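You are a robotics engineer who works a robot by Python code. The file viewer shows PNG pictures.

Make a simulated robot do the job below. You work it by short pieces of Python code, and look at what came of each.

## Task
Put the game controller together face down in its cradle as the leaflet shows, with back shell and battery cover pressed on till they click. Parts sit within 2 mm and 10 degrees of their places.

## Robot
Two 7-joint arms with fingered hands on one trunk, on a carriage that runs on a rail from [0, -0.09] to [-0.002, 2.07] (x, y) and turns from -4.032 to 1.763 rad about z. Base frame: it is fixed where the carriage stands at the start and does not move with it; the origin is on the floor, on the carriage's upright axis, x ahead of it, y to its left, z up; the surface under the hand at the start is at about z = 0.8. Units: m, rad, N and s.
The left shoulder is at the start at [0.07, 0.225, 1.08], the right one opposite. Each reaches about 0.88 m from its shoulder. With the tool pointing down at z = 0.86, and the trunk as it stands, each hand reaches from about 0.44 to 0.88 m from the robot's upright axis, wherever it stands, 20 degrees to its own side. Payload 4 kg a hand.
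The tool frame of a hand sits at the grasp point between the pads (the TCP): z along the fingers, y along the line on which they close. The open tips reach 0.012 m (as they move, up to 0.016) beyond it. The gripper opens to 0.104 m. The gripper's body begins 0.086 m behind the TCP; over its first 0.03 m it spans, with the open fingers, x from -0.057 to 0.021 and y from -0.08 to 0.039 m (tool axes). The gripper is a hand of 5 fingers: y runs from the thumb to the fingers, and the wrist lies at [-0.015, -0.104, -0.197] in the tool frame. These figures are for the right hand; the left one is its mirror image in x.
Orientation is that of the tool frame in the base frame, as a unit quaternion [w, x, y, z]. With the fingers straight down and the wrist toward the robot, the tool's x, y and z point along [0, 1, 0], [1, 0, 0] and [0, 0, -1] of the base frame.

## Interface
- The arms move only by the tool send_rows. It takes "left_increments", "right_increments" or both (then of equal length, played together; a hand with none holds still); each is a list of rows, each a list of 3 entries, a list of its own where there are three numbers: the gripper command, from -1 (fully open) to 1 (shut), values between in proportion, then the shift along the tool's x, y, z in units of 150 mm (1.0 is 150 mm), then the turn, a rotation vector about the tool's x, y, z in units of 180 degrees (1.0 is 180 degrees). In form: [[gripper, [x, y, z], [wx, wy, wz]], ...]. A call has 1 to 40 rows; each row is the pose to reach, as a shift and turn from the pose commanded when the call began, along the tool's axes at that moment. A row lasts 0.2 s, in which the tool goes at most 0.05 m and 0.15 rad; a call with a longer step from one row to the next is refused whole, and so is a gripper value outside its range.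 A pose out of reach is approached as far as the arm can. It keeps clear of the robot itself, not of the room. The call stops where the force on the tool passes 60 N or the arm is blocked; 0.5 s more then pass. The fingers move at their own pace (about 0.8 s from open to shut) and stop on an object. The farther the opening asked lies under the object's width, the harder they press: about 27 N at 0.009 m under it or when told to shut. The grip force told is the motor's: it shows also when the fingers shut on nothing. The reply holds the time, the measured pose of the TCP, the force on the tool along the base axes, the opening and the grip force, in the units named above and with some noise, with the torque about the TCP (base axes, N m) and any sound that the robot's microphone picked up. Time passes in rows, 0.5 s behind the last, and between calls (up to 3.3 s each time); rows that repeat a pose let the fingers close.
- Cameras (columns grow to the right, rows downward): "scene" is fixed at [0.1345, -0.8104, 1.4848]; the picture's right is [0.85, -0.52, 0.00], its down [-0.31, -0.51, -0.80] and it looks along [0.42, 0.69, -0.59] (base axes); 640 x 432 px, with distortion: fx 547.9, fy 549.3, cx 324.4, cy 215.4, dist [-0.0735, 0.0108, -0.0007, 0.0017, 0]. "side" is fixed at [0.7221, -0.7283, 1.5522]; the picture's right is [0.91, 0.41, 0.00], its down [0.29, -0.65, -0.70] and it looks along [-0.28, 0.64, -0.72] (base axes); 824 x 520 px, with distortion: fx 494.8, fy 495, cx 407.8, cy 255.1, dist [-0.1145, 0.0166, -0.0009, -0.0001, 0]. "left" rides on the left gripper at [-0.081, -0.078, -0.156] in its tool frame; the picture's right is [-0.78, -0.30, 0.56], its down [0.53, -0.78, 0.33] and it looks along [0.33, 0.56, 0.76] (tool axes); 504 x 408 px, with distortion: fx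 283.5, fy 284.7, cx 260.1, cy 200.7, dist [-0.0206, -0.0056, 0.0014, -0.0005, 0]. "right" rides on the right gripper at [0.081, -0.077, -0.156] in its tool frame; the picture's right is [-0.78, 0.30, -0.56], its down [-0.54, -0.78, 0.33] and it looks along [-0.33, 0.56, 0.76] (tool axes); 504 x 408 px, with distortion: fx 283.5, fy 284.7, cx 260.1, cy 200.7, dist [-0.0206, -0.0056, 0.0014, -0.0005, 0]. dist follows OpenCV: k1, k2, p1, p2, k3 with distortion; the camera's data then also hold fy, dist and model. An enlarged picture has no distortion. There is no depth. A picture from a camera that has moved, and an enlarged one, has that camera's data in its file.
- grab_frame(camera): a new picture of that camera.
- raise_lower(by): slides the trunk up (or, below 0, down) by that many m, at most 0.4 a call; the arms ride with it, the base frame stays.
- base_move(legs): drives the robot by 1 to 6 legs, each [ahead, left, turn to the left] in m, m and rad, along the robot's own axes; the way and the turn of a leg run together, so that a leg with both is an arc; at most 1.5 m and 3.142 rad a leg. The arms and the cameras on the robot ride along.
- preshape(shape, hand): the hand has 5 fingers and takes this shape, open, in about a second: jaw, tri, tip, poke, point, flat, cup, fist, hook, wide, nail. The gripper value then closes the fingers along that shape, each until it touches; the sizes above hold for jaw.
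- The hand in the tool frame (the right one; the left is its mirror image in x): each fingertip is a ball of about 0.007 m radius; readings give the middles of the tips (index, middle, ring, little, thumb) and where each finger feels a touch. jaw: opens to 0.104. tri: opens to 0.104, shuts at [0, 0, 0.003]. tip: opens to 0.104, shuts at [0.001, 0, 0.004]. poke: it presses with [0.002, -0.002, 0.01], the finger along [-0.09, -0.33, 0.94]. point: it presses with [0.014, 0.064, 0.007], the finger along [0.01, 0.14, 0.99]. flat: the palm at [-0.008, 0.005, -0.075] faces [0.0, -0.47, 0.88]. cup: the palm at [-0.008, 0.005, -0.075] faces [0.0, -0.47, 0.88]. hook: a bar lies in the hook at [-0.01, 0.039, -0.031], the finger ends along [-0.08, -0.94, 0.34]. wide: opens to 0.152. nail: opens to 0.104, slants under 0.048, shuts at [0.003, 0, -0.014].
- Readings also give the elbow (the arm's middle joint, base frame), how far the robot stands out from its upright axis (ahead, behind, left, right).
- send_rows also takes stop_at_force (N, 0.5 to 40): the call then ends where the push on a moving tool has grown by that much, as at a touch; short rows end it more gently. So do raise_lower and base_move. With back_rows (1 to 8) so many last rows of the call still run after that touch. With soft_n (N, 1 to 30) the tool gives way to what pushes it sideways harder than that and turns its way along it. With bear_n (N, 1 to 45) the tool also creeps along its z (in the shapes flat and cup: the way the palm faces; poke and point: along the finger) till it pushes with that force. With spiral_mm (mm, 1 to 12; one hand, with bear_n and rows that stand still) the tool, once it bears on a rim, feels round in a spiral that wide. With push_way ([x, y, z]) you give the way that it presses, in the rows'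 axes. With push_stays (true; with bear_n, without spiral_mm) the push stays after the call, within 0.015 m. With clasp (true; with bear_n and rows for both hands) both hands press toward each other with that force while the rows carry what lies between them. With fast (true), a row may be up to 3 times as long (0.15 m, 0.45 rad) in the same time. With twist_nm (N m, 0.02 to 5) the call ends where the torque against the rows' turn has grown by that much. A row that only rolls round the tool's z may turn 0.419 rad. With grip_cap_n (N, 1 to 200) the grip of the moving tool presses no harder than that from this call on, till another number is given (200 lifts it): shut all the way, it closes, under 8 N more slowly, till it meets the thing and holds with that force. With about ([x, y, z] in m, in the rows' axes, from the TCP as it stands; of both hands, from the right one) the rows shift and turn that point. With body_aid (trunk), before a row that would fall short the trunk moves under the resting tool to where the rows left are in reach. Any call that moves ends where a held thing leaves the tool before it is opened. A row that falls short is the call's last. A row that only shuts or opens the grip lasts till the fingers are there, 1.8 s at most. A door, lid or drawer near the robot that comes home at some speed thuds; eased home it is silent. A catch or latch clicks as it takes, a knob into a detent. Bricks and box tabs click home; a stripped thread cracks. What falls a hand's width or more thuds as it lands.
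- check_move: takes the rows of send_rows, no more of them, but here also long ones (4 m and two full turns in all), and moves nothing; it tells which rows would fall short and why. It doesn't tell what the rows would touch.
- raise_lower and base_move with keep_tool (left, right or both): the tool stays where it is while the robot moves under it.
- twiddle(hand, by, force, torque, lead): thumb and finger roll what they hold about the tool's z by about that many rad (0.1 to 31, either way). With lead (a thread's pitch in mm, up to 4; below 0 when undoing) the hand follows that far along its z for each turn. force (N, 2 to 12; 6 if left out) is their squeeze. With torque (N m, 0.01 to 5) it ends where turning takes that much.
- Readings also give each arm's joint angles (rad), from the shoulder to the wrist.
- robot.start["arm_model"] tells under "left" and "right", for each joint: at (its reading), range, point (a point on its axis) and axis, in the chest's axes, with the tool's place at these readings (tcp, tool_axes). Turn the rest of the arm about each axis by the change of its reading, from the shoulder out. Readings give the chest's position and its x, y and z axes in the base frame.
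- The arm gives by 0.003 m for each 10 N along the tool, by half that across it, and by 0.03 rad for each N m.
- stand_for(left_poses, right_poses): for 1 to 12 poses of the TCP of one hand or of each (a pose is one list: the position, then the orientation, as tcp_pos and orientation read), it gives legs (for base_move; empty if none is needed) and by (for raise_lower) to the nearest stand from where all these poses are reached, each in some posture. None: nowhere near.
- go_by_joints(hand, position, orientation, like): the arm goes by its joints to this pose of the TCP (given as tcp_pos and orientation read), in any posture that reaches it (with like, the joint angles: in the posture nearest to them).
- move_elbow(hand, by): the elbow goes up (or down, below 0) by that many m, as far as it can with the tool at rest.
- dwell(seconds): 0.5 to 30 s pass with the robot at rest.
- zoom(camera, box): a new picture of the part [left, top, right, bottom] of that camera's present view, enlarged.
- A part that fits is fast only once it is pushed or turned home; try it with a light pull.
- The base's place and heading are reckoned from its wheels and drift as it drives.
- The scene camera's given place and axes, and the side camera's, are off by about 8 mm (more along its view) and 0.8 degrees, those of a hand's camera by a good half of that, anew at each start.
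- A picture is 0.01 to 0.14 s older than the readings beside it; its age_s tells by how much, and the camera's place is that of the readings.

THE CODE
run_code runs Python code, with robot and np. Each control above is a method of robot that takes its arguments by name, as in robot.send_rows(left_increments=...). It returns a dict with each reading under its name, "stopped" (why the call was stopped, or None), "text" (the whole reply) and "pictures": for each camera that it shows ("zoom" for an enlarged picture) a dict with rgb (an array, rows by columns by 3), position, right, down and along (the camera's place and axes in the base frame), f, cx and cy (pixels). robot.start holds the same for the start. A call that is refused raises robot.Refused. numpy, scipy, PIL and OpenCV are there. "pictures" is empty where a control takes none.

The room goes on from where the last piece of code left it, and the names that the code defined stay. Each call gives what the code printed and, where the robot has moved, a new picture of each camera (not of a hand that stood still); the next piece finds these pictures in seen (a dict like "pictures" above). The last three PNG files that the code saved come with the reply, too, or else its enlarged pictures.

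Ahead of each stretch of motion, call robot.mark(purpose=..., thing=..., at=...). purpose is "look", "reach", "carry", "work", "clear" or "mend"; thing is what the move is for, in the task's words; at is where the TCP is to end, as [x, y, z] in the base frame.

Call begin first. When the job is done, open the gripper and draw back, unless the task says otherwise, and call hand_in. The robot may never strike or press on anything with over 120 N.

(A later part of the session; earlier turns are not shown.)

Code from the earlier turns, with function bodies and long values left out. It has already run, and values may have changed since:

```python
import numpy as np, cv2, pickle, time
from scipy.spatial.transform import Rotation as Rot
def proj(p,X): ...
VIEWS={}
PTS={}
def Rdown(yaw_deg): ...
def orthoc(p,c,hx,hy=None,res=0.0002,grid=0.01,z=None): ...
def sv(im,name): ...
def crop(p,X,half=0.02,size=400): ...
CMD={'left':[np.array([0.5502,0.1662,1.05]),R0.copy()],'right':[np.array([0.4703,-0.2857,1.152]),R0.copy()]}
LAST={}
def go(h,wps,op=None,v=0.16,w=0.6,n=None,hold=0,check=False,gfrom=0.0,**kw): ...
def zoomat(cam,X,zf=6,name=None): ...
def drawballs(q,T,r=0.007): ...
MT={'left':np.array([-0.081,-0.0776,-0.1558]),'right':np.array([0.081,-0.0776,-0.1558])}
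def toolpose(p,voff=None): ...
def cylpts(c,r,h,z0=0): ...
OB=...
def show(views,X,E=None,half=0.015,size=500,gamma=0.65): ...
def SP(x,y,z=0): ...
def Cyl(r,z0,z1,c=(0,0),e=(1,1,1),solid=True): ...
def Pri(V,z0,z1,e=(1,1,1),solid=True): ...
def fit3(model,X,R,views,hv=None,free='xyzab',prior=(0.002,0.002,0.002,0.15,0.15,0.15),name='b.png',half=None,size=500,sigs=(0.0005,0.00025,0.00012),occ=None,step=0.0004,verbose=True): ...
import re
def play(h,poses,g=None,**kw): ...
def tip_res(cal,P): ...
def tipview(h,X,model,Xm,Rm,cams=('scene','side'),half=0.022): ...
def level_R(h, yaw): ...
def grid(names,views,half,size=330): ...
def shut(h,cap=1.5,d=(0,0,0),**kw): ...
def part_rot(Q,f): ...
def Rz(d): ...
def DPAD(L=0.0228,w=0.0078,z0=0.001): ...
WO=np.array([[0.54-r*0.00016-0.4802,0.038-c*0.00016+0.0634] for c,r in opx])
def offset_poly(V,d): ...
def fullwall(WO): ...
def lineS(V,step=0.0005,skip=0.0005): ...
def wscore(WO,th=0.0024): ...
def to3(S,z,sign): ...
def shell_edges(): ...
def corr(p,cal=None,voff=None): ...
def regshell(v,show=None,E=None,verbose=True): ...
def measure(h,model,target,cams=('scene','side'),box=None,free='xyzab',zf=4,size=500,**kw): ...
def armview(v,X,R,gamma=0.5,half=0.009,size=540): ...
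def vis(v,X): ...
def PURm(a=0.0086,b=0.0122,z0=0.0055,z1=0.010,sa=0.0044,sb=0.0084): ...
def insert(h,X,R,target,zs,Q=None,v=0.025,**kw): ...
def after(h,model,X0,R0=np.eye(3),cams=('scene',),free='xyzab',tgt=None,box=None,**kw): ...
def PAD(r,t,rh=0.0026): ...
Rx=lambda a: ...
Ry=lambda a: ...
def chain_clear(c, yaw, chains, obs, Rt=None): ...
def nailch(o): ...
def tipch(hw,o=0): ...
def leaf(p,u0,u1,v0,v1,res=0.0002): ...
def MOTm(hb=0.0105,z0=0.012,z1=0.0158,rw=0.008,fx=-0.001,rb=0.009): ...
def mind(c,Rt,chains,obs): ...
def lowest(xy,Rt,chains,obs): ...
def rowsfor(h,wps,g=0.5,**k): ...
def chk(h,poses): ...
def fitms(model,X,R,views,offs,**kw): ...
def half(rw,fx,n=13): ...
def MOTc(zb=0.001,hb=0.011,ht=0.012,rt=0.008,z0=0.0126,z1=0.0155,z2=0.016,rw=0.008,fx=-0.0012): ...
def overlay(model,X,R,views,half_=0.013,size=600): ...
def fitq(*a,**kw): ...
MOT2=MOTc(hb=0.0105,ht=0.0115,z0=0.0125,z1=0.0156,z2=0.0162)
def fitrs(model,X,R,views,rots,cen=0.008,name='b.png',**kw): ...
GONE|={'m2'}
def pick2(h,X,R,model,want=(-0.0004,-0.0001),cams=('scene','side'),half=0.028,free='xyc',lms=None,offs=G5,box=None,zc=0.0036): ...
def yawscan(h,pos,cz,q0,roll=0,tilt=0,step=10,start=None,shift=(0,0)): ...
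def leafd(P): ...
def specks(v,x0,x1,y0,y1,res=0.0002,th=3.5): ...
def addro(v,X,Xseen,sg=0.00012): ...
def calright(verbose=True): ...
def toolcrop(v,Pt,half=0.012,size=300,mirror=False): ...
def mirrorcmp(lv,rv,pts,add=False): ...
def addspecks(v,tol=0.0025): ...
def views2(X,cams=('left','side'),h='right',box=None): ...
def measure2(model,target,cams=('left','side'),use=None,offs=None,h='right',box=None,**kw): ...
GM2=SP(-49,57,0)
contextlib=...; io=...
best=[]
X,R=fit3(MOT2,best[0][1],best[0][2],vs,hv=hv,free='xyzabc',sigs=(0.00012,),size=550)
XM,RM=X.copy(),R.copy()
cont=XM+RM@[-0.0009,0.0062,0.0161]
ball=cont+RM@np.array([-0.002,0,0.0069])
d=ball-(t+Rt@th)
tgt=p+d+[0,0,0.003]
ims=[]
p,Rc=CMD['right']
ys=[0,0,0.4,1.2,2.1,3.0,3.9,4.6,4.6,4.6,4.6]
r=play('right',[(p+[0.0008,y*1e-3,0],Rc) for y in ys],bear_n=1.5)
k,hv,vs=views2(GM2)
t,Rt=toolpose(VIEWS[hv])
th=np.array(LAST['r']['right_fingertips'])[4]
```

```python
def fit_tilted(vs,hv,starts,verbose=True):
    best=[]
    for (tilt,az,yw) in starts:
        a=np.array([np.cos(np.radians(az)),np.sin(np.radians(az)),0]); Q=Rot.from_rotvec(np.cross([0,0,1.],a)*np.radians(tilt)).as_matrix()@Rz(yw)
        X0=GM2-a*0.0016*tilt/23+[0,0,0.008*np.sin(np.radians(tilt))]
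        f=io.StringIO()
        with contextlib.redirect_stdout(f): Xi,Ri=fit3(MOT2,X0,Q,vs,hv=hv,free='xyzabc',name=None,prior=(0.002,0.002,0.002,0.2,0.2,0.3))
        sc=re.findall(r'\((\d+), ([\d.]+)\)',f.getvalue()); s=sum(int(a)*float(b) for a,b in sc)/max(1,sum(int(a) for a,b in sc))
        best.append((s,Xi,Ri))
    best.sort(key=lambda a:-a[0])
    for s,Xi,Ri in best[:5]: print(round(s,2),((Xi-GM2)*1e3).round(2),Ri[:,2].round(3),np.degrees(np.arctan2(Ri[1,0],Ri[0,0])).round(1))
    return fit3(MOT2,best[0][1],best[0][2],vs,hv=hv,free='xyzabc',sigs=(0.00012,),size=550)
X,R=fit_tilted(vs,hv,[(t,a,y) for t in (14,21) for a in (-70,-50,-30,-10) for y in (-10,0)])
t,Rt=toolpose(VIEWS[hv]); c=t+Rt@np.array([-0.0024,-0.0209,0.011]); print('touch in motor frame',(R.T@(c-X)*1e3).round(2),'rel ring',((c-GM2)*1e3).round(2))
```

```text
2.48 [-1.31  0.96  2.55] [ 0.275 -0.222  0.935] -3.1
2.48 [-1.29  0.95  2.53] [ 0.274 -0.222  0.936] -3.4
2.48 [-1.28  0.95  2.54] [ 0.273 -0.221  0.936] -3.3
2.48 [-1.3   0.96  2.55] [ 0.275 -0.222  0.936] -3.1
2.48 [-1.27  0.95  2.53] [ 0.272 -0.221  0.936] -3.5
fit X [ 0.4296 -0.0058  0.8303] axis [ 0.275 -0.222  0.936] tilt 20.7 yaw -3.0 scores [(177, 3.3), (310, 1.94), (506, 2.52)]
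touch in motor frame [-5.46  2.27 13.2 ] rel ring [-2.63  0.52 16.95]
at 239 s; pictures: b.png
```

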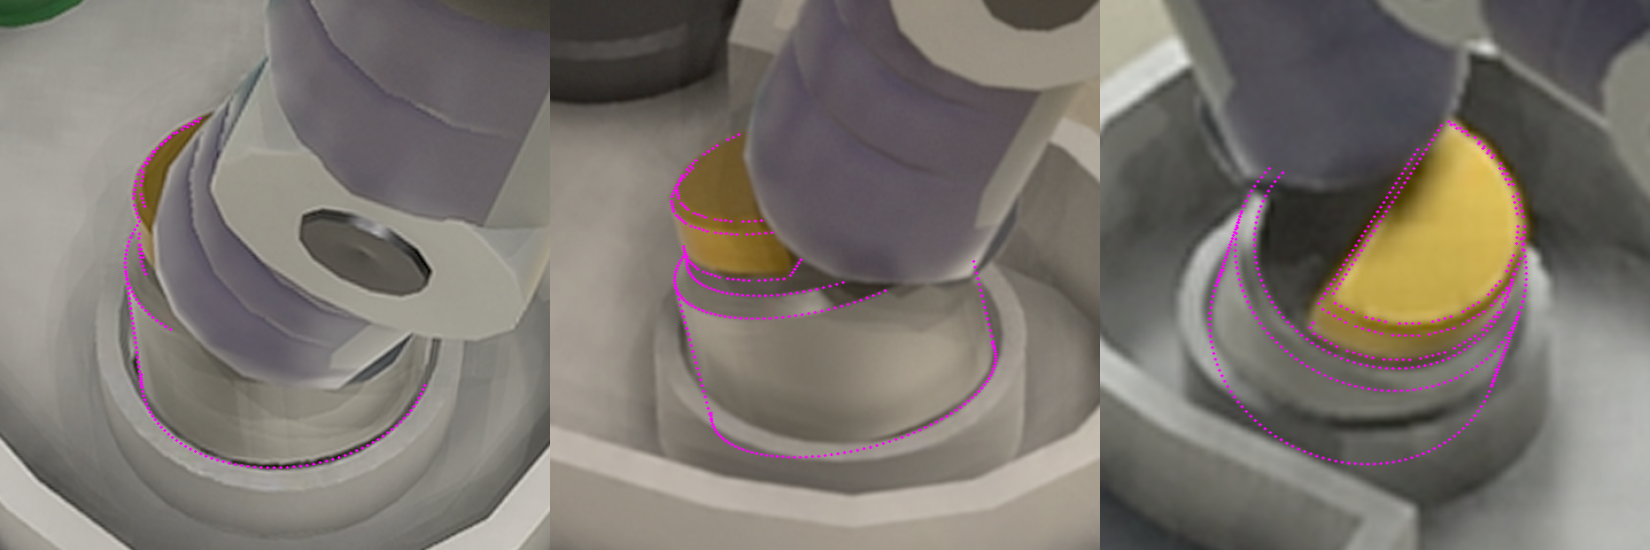

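```python
XM,RM=X.copy(),R.copy()
t,Rt=toolpose(VIEWS[hv]); p,Rc=CMD['right']; off=t-p
ballw=XM+RM@[0.0012,0.0055,0.0162+0.008]; print(((ballw-GM2)*1e3).round(2), off*1e3)
tgt=ballw+[0,0,0.004]-Rt@np.array([0,-0.060,0.002])-off
print(tgt)
robot.mark(purpose='mend',thing='second rumble motor, cocked in its ring',at=[float(v) for v in tgt])
r=go('right',[(p+[0.001,0,0.009],Rc,0.3),(p+(tgt-p)*0.6+[0,0,0.008],Rc,0.4),(tgt,Rc,0.4)],op=0.104,gfrom=0.25,v=0.1,hold=1,check=True)
k,hv,vs=views2(GM2)
t,Rt=toolpose(VIEWS[hv]); th=np.array(LAST['r']['right_fingertips'])[4]
print('thumb - wanted ball',((t+Rt@th-ballw)*1e3).round(2))
X,R=fit3(MOT2,XM,RM,vs,hv=hv,free='xyzabc',size=550); print(((X-GM2)*1e3).round(2))
ims=[]
for v in vs:
    q=crop(VIEWS[v],GM2+[0.003,0,0.02],0.022,520); q['rgb']=(255*(q['rgb']/255.)**0.7).astype(np.uint8); ims.append(drawballs(q,[t+Rt@th]))
sv(np.hstack(ims),'a.png')
```

```text
[ 7.12  0.88 25.93] [-1.1366 -0.6582 -0.3711]
[0.4989 0.0011 0.8587]
t=240.5 right cmd [0.4989 0.0011 0.8587] yaw 6.1 meas-cmd mm [-2.7 -0.3 -0.2] rot mrad [-1.4 -1.9 -5. ] F [0.3, 0.3, 0.4] open 0.097 grip 0.1 stopped None 
    tips mm [-0.2 57.6  2.2] [  0.2 -59.1   0.5] q [1.134, 0.396, -1.674, 1.845, 0.476, -1.354, 1.517] chest z 1.2491
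right111 edges 417 / 489 med err 0.07 x [ 0.25 -0.45 -0.83  0.2  -0.38 -0.23] tcp [0.4966 0.0007 0.8583]
left111 edges 656 / 781 med err 0.08 x [0.88 0.29 1.84 0.11 0.16 0.22] tcp [0.4775 0.1583 0.8873]
side111 edges 678 / 839 med err 0.10 x [-0.32 -0.2  -1.65] 
thumb - wanted ball [-0.25  0.67  5.47]
fit X [ 0.4293 -0.0059  0.8304] axis [ 0.307 -0.22   0.926] tilt 22.2 yaw -3.4 scores [(290, 3.06), (513, 1.65), (526, 2.39)]
[-1.66  0.91  2.67]
at 248 s; pictures: scene, right, side, b.png, a.png
```

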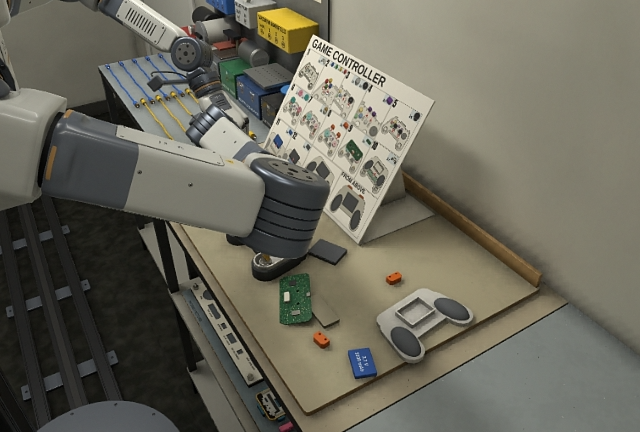

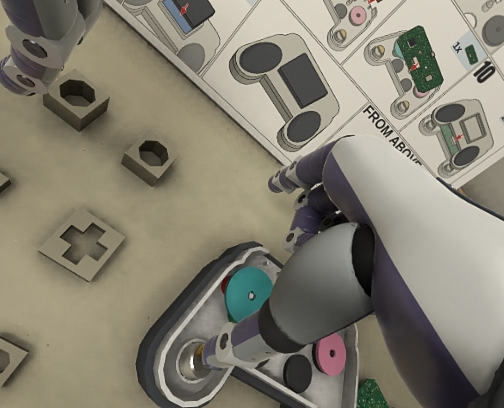

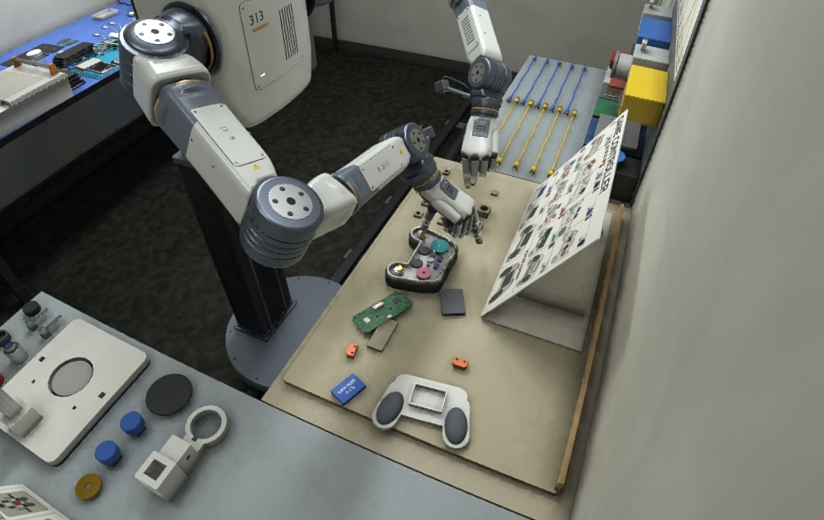

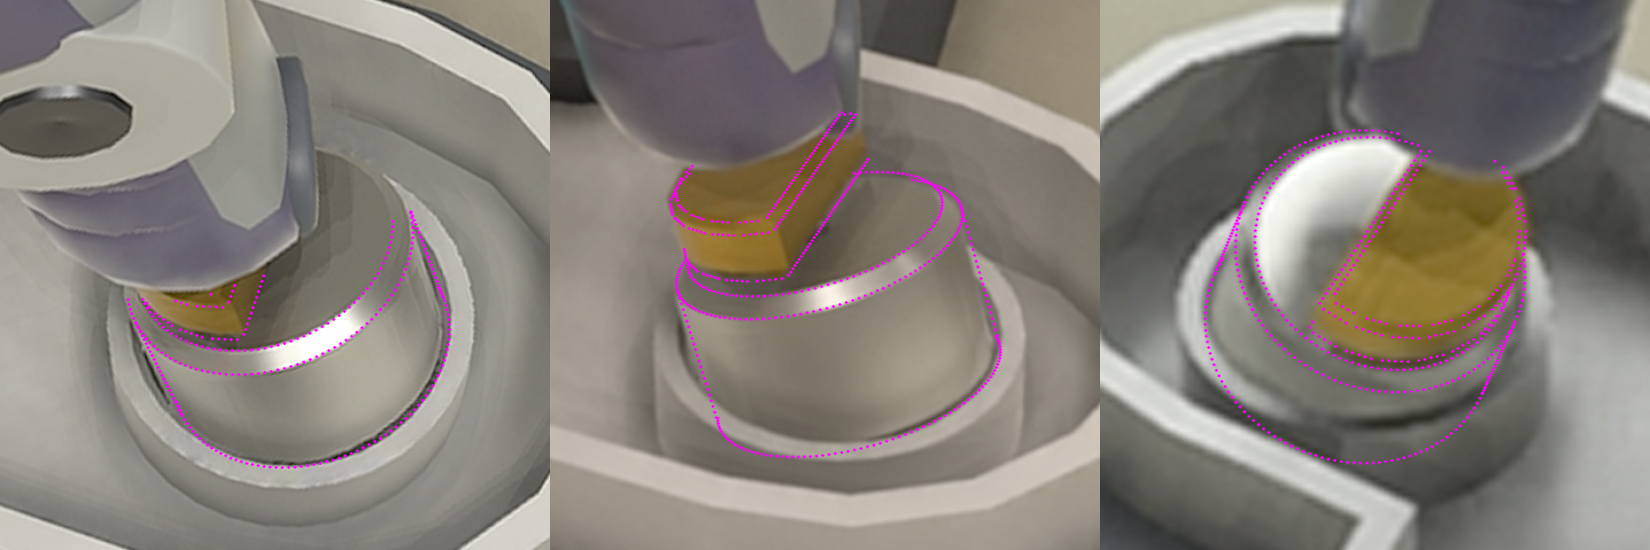

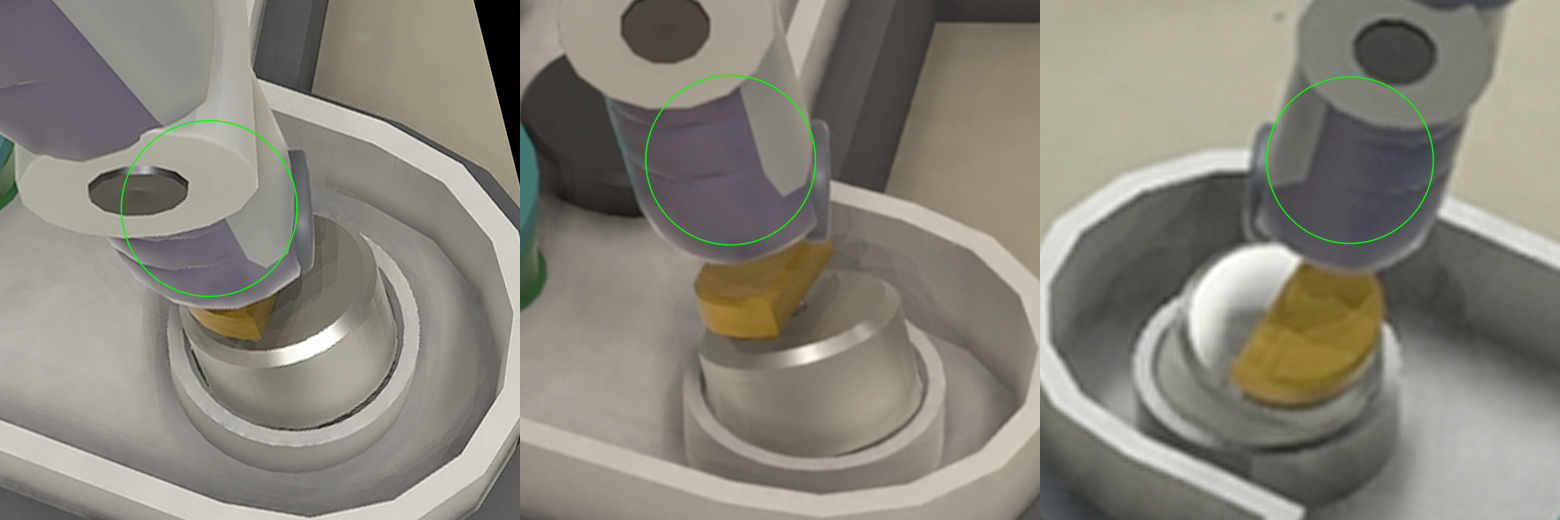

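```python
p,Rc=CMD['right']; p=p.copy()
robot.mark(purpose='mend',thing='second rumble motor, rolled upright into its ring',at=[float(v) for v in p+[-0.004,0.0024,-0.007]])
d0=np.array([0.4,-0.3,0]); dd=np.array([-4.4,2.7,0])
fs=[0,0,0,0,0.1,0.28,0.46,0.64,0.82,1,1,1,1,1]
r=play('right',[(p+(d0+dd*f)*1e-3,Rc) for f in fs],bear_n=1.5)
k,hv,vs=views2(GM2)
t,Rt=toolpose(VIEWS[hv]); th=np.array(LAST['r']['right_fingertips'])[4]
print('thumb - GM2',((t+Rt@th-GM2)*1e3).round(2))
sv(np.vstack([show(vs,GM2+[0,0,0.012],half=0.02,size=520),overlay(MOT2,GM2,np.eye(3),vs,0.02,520)]),'a.png')
```

```text
t=251.5 right cmd [0.4924 0.0027 0.8507] yaw 6.1 meas-cmd mm [0. 0. 0.] rot mrad [-0.1 -0.4 -5.1] F [-0.1, -0.7, 1.8] open 0.0973 grip 0.1 stopped None 
    tips mm [-0.2 57.6  2.2] [  0.3 -59.5   0.7] q [1.117, 0.389, -1.681, 1.838, 0.459, -1.353, 1.524] chest z 1.2491
    >> left_mean force: [-0.35, -0.13, 0.0] | right_mean force: [0.02, -0.08, 0.7] | right_touch: [-, -, -, -, [-0.001, -0.0598, 0.0074]]
right112 edges 406 / 479 med err 0.07 x [-0.12 -0.46 -0.14  0.02 -0.21  0.04] tcp [0.4925 0.0028 0.8508]
left112 edges 593 / 732 med err 0.10 x [ 0.91  0.13  1.93 -0.29  0.07  0.31] tcp [0.4771 0.1582 0.8874]
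side112 edges 690 / 847 med err 0.10 x [-0.1  -0.17 -1.36] 
thumb - GM2 [ 2.4   3.68 23.9 ]
at 259 s; pictures: scene, right, side, a.png
```

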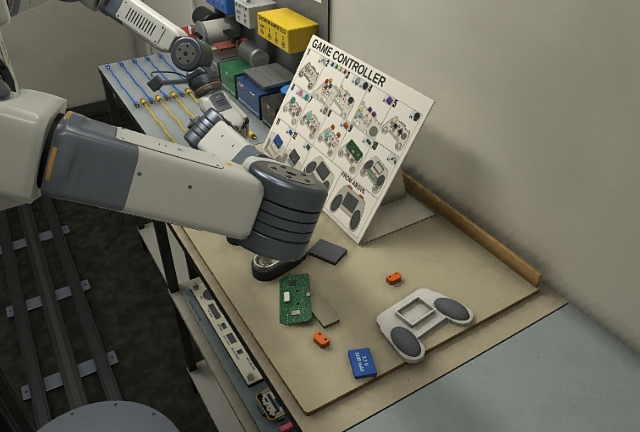

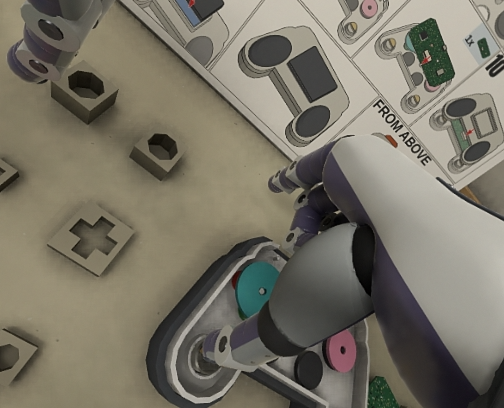

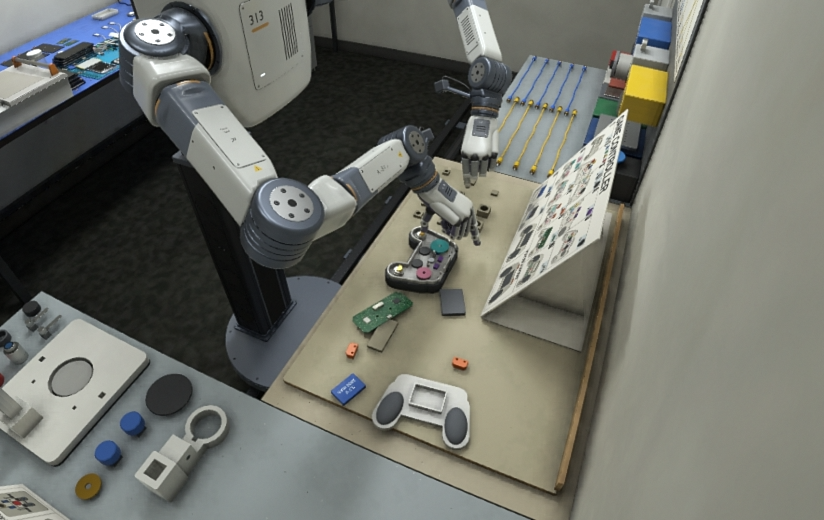

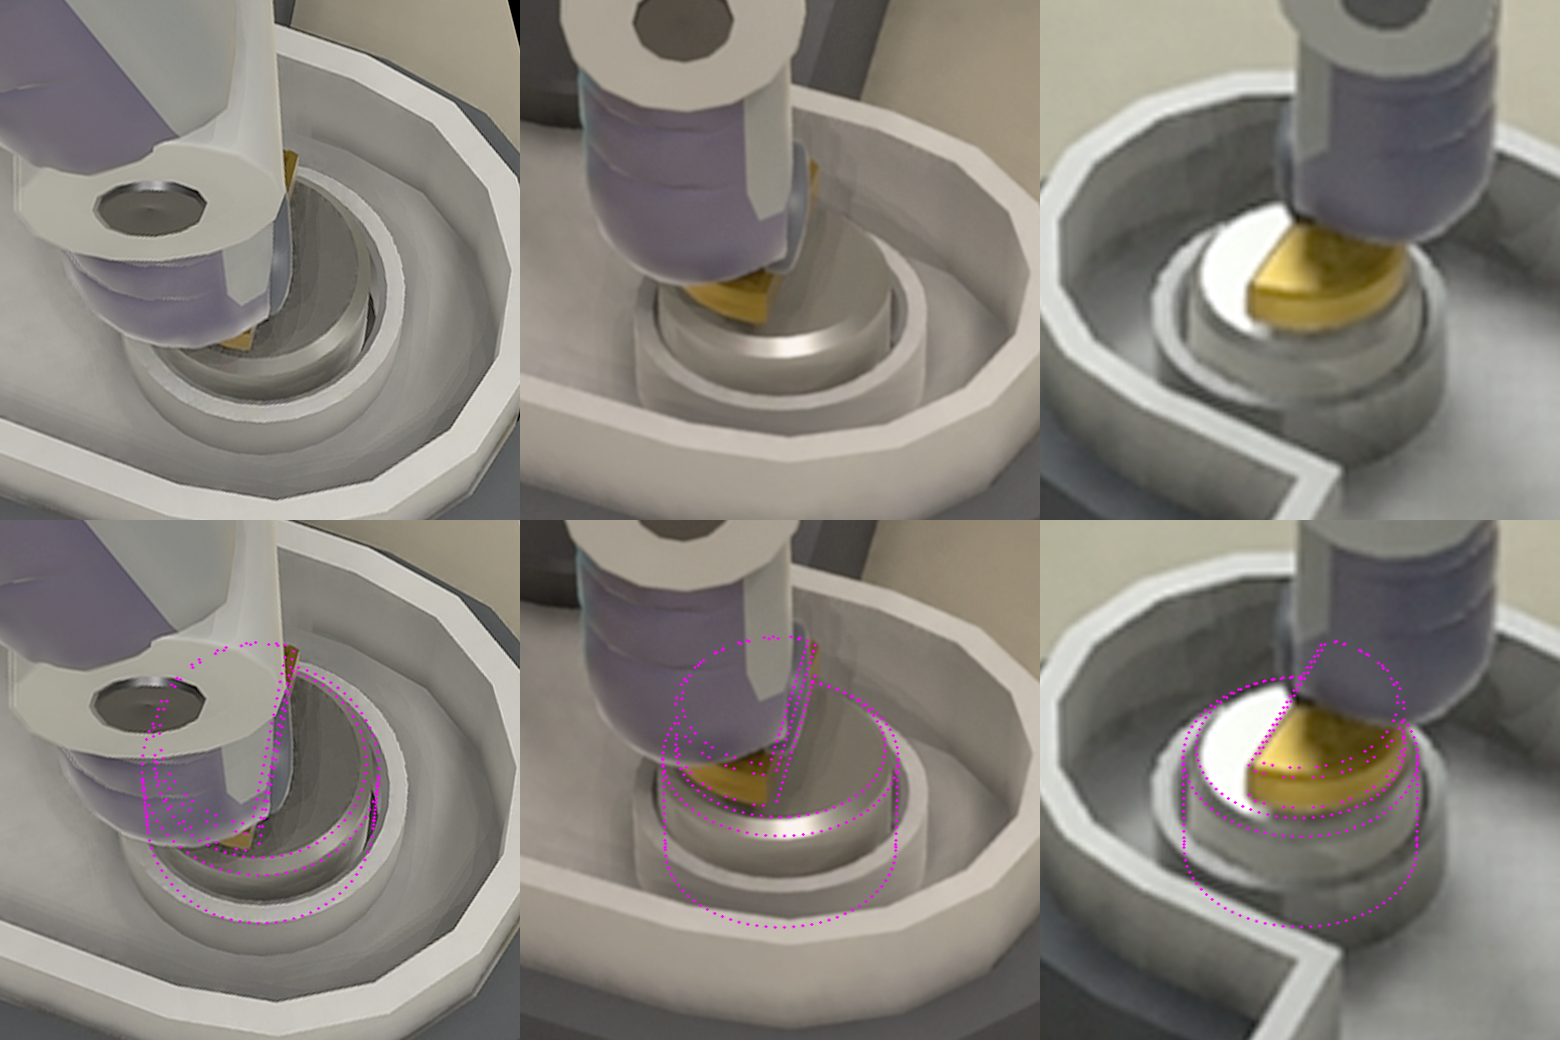

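```python
X,R=fit3(MOT2,GM2,Rz(-4),vs,hv=hv,free='xyzabc',name=None); print(((X-GM2)*1e3).round(2))
GONE|={'m1'}; OB['mot1']=cylpts((-0.049,0.057),0.009,0.016)
print([ (n,VIEWS[n]['rgb'].shape) for n in VIEWS if not n[-1].isdigit() or n in('right0',)])
O1=(PTS['o1a']+PTS['o1b'])/2; O2=(PTS['o2a']+PTS['o2b'])/2; print(O1,O2,PTS['o1a'],PTS['o1b'],PTS['o2a'],PTS['o2b'])
for c in ('scene','side'):
    zoomat(c,O1,6,c+'O1'); zoomat(c,O2,6,c+'O2')
def inview(v,X):
    q=corr(VIEWS[v]); u,w=proj(q,X)[0]; H,W=q['rgb'].shape[:2]; return 10<u<W-10 and 10<w<H-10 and (np.array(X)-q['position'])@q['along']>0, q['f']/np.linalg.norm(X-q['position'])/1000
for X in (O1,O2): print([(v,round(inview(v,X)[1],1)) for v in VIEWS if v.startswith('right') and inview(v,X)[0]])
sv(np.vstack([show(['sceneO1','sideO1'],O1-[0,0,0.005],half=0.022,size=560),show(['sceneO2','sideO2'],O2-[0,0,0.005],half=0.022,size=560)]),'a.png')
sv(VIEWS['leafS']['rgb'],'b.png')
```

```text
fit X [ 0.4307 -0.0071  0.8273] axis [0.035 0.01  0.999] tilt 2.1 yaw -6.5 scores [(180, 2.81), (360, 1.8), (482, 2.23)]
[-0.22 -0.3  -0.43]
[('right0', (1216, 1575, 3)), ('left10m', (1080, 801, 3)), ('left21m', (1528, 1031, 3)), ('sceneB', (1595, 2144, 3)), ('sideB', (1835, 1353, 3)), ('rightB', (1090, 1391, 3)), ('leftB', (1843, 1059, 3)), ('leftBx', (1843, 1059, 3)), ('sceneH', (435, 640, 3)), ('sideH', (517, 824, 3)), ('left60m', (1256, 1153, 3)), ('left72m', (490, 748, 3)), ('sceneT', (435, 640, 3)), ('sideT', (517, 824, 3)), ('left82m', (1040, 1006, 3)), ('scene82n', (435, 640, 3)), ('side82n', (517, 824, 3)), ('left88m', (1294, 1278, 3)), ('leafS', (1320, 1085, 3)), ('left95m', (874, 808, 3)), ('sideC', (1048, 1036, 3)), ('sceneC', (931, 1323, 3)), ('left102m', (1494, 1354, 3)), ('rightC', (1413, 1749, 3)), ('leftP', (2067,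 1744, 3)), ('right103m', (1415, 1400, 3))]
[ 0.6133 -0.2577  0.821 ] [ 0.4331 -0.3139  0.821 ] [ 0.6203 -0.2575  0.821 ] [ 0.6062 -0.2579  0.821 ] [ 0.432  -0.307   0.8209] [ 0.4342 -0.3209  0.821 ]
[('right0', np.float64(3.2)), ('rightB', np.float64(2.4)), ('rightC', np.float64(5.5)), ('right103', np.float64(6.3)), ('right103m', np.float64(6.2)), ('right104', np.float64(4.8)), ('right105', np.float64(4.8))]
[('right0', np.float64(3.4)), ('rightB', np.float64(2.5))]
at 263 s; pictures: a.png, b.png
```

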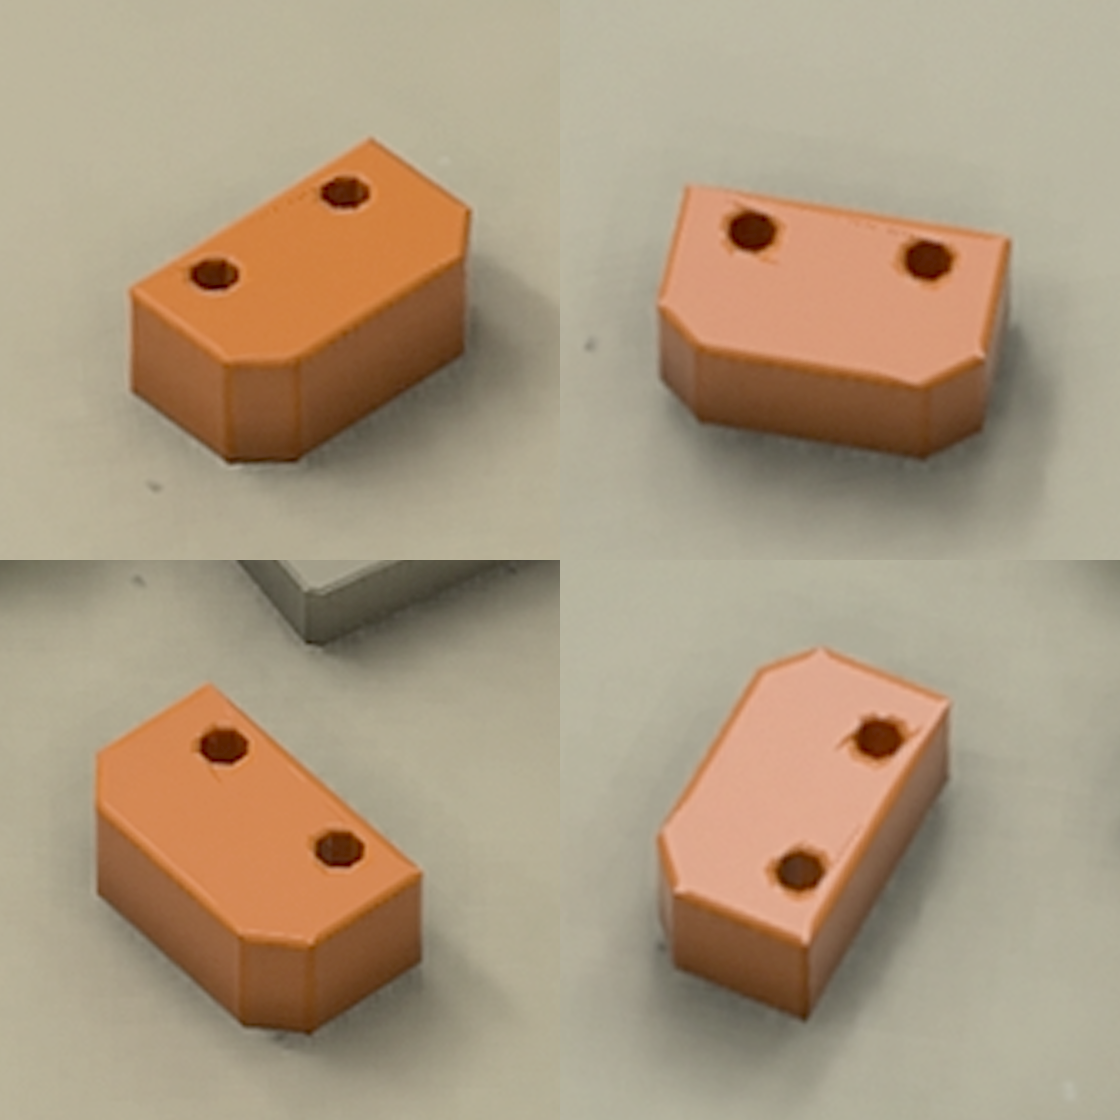

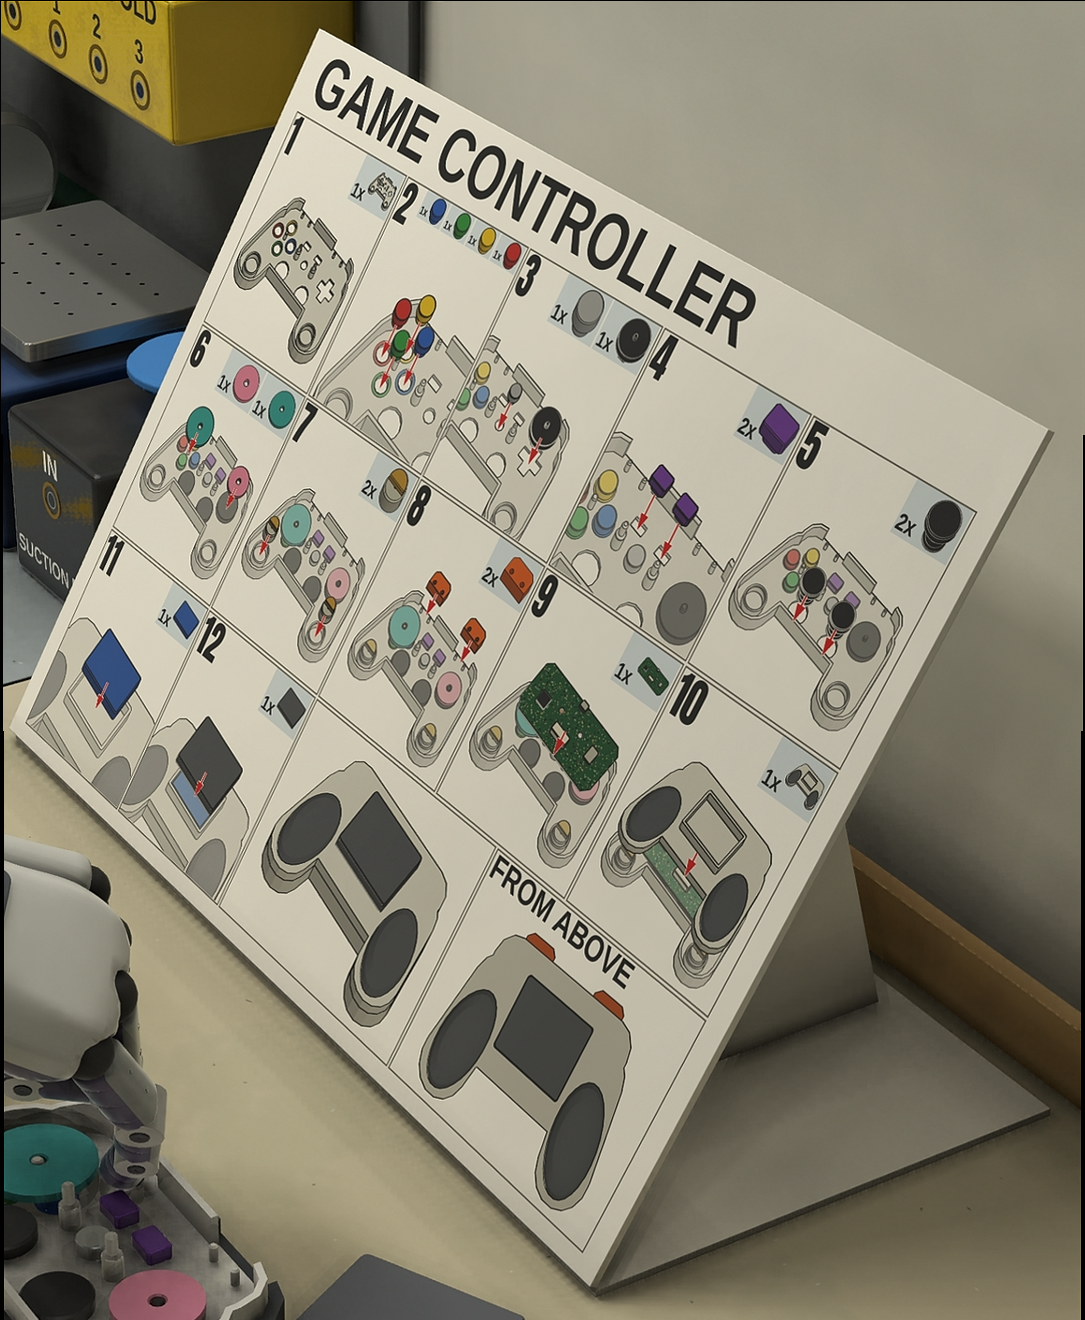

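```python
ims=[orthoc(VIEWS[v],O1-[0,0.004,0],0.018,res=0.00007,grid=0.005,z=0.821) for v in ('sceneO1','sideO1','right103m')]
ims2=[orthoc(VIEWS[v],O2-[0.004,0,0],0.018,res=0.00007,grid=0.005,z=0.821) for v in ('sceneO2','sideO2','right0')]
n=min(i.shape[0] for i in ims+ims2); m=min(i.shape[1] for i in ims+ims2)
sv(np.vstack([np.hstack([i[:n,:m] for i in ims]),np.hstack([i[:n,:m] for i in ims2])]),'a.png')
```

```text
at 263 s; pictures: a.png
```

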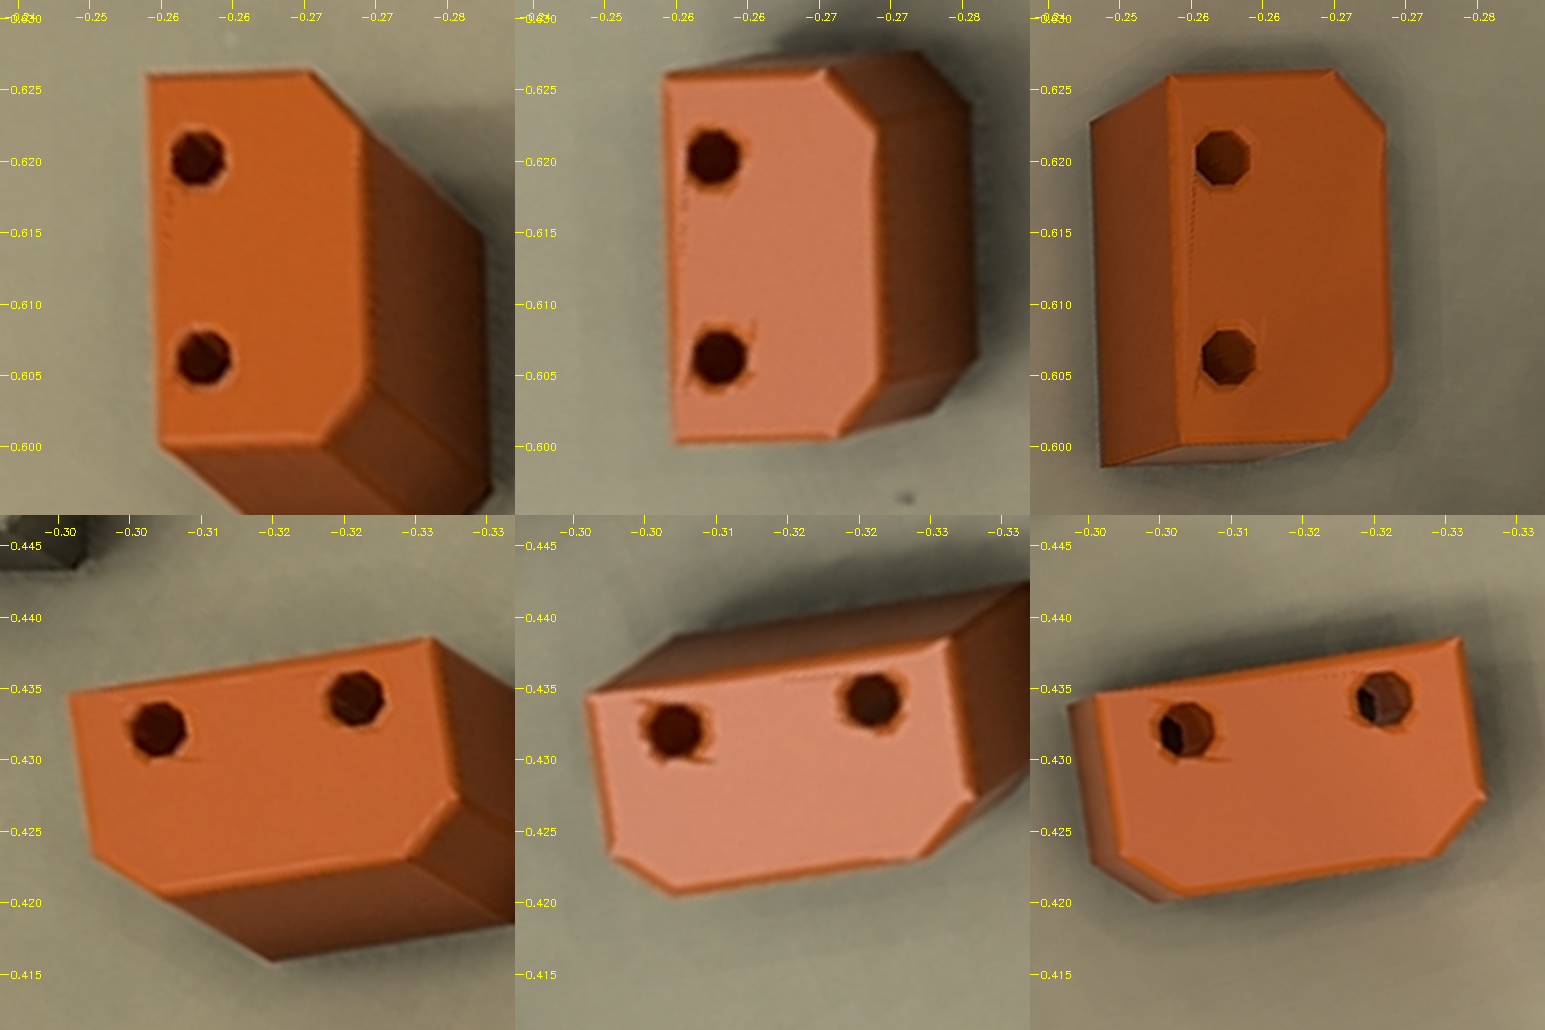

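```python
ORV=np.array([(-3.4,13),(-3.4,-13),(8.2,-13),(11.7,-8.8),(11.7,8.8),(8.2,13)])*1e-3
ORA=[Pri(ORV,0,0.0114),Cyl(0.0019,0.0113,0.0114,(0,0.007),e=(0,1,0),solid=False),Cyl(0.0019,0.0113,0.0114,(0,-0.007),e=(0,1,0),solid=False)]
XO1,RO1=fit3(ORA,np.r_[O1[:2],0.8096],Rz(-88.4),['sceneO1','sideO1','right103m'],free='xyzc',name=None)
XO2,RO2=fit3(ORA,np.r_[O2[:2],0.8096],Rz(-171),['sceneO2','sideO2','right0'],free='xyzc',name=None)
PIN=[Cyl(0.0014,0,0.007,(0,0.007),e=(0,1,1)),Cyl(0.0014,0,0.007,(0,-0.007),e=(0,1,1))]
rows=[]
for s in (1,-1):
    rows.append(show(['left112','side112','rightC','right103m'],SP(31,32*s,4),half=0.022,size=420))
sv(np.vstack(rows),'a.png')
```

```text
fit X [ 0.6133 -0.2575  0.8095] axis [0. 0. 1.] tilt 0.0 yaw -88.0 scores [(479, 2.49), (482, 2.44), (423, 2.75)]
fit X [ 0.4332 -0.3139  0.8098] axis [0. 0. 1.] tilt 0.0 yaw -171.1 scores [(479, 2.71), (461, 2.52), (447, 2.61)]
at 263 s; pictures: a.png
```

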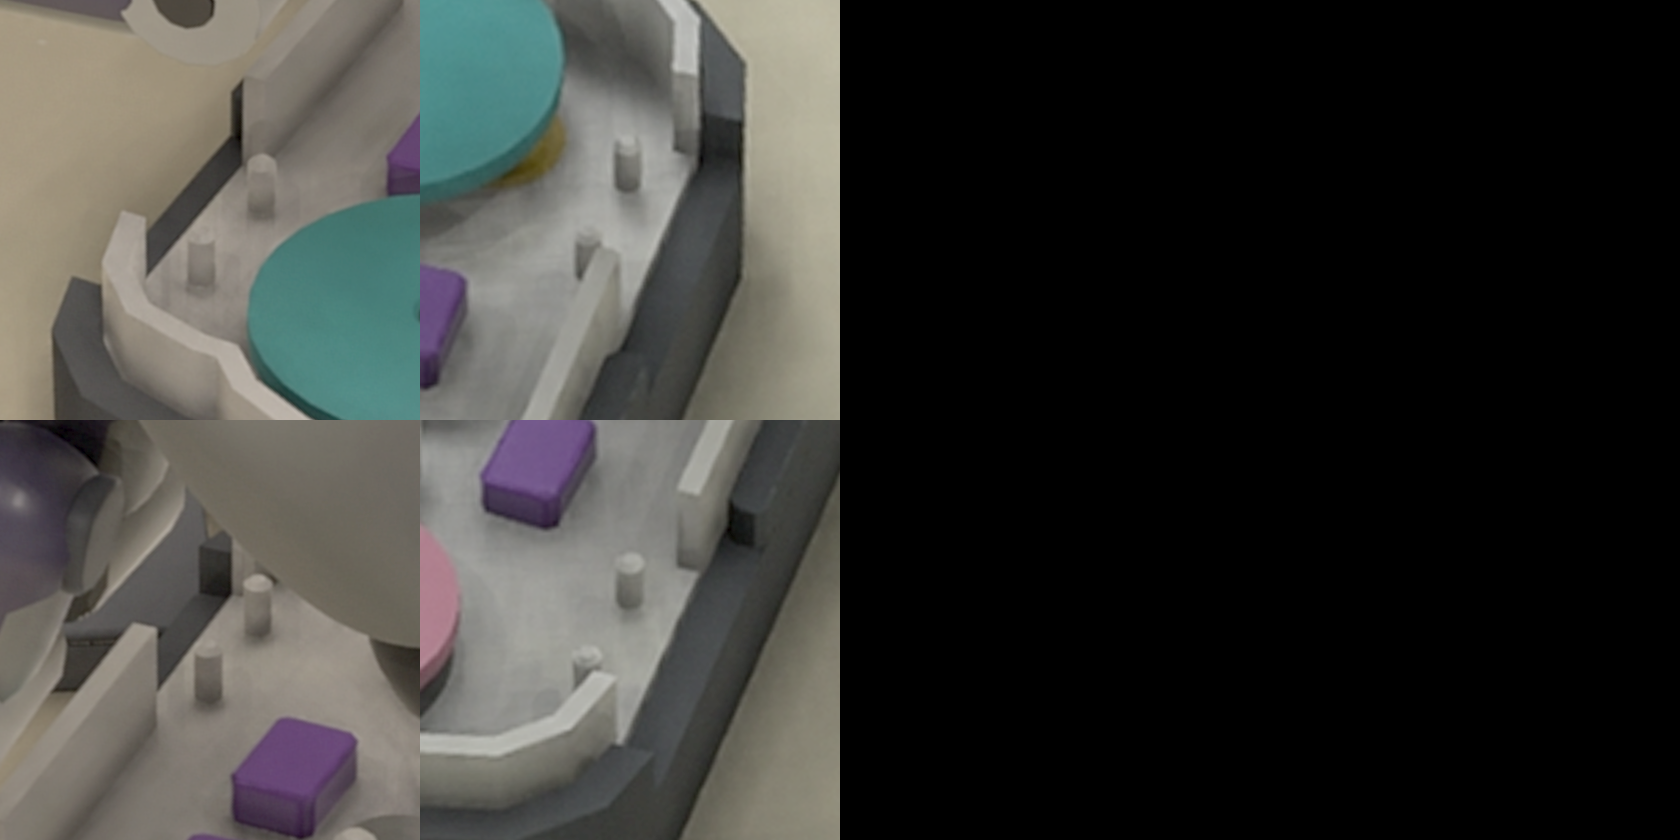

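```python
rows=[]
for s in (1,-1):
    E=np.vstack([SP(28.6,32*s+d,0)+np.c_[0.0014*np.cos(a),0.0014*np.sin(a),np.full(len(a),z)] for d in(7,-7) for z in (0,0.006) for a in [np.linspace(0,2*np.pi,12,endpoint=False)]]+[[SP(28.6,32*s+d,7)] for d in (7,-7)])
    rows.append(show(['left112','side112','left102m' if s>0 else 'sideC'],SP(28.6,32*s,4),E,half=0.011,size=520))
sv(np.vstack(rows),'a.png')
print(fullwall(WO).round(4)*1e3)
```

```text
[[ 34.2  45.2]
 [ 32.   53.6]
 [ 26.3  59.6]
 [ 18.5  61.9]
 [ 14.9  62.1]
 [ 10.7  65.9]
 [  4.5  68.5]
 [-48.6  79. ]
 [-55.9  78.1]
 [-63.9  73.9]
 [-69.1  67. ]
 [-71.1  58.7]
 [-69.1  48.7]
 [-62.5  40.9]
 [-53.8  37.3]
 [-40.   34.8]
 [-40.  -34.8]
 [-53.8 -37.3]
 [-62.5 -40.9]
 [-69.1 -48.7]
 [-71.1 -58.7]
 [-69.1 -67. ]
 [-63.9 -73.9]
 [-55.9 -78.1]
 [-48.6 -79. ]
 [  4.5 -68.5]
 [ 10.7 -65.9]
 [ 14.9 -62.1]
 [ 18.5 -61.9]
 [ 26.3 -59.6]
 [ 32.  -53.6]
 [ 34.2 -45.2]]
at 263 s; pictures: a.png
```

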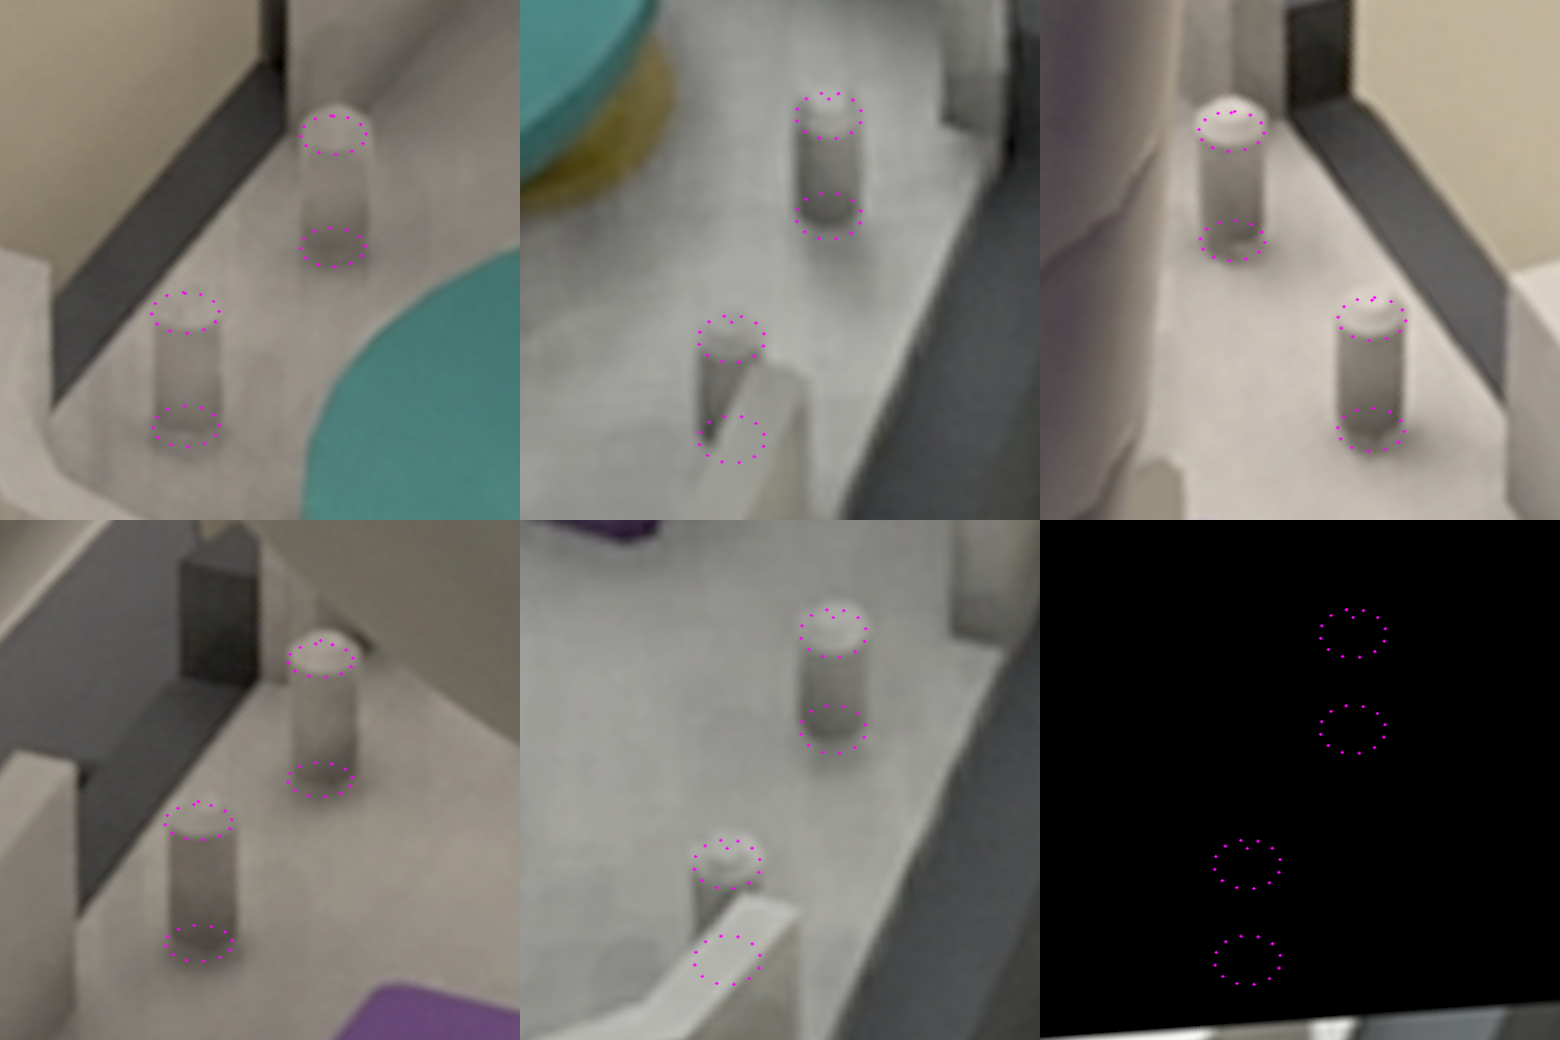

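```python
cl=corr(VIEWS['left112'])['position']; cr=corr(VIEWS['right112'])['position']
ims=[]
for c,X in (('side',cl),('scene',cl),('side',cr)):
    p=zoomat(c,X,4); q=crop(p,X,0.06,520); im=q['rgb'].copy()
    for rr in (0.02,0.03): cv2.circle(im,(260,260),int(rr/0.06*260),(255,0,255),1)
    ims.append(im)
sv(np.hstack(ims),'a.png')
for yaw,c in ((-88,np.array([0.6068,-0.262,0.823])),):
    Rt=Rdown(yaw); print(c+Rt@MT['right'], leafd(c+Rt@MT['right']))
```

```text
[ 0.685  -0.1816  0.9788] [0.041]
at 267 s; pictures: a.png
```

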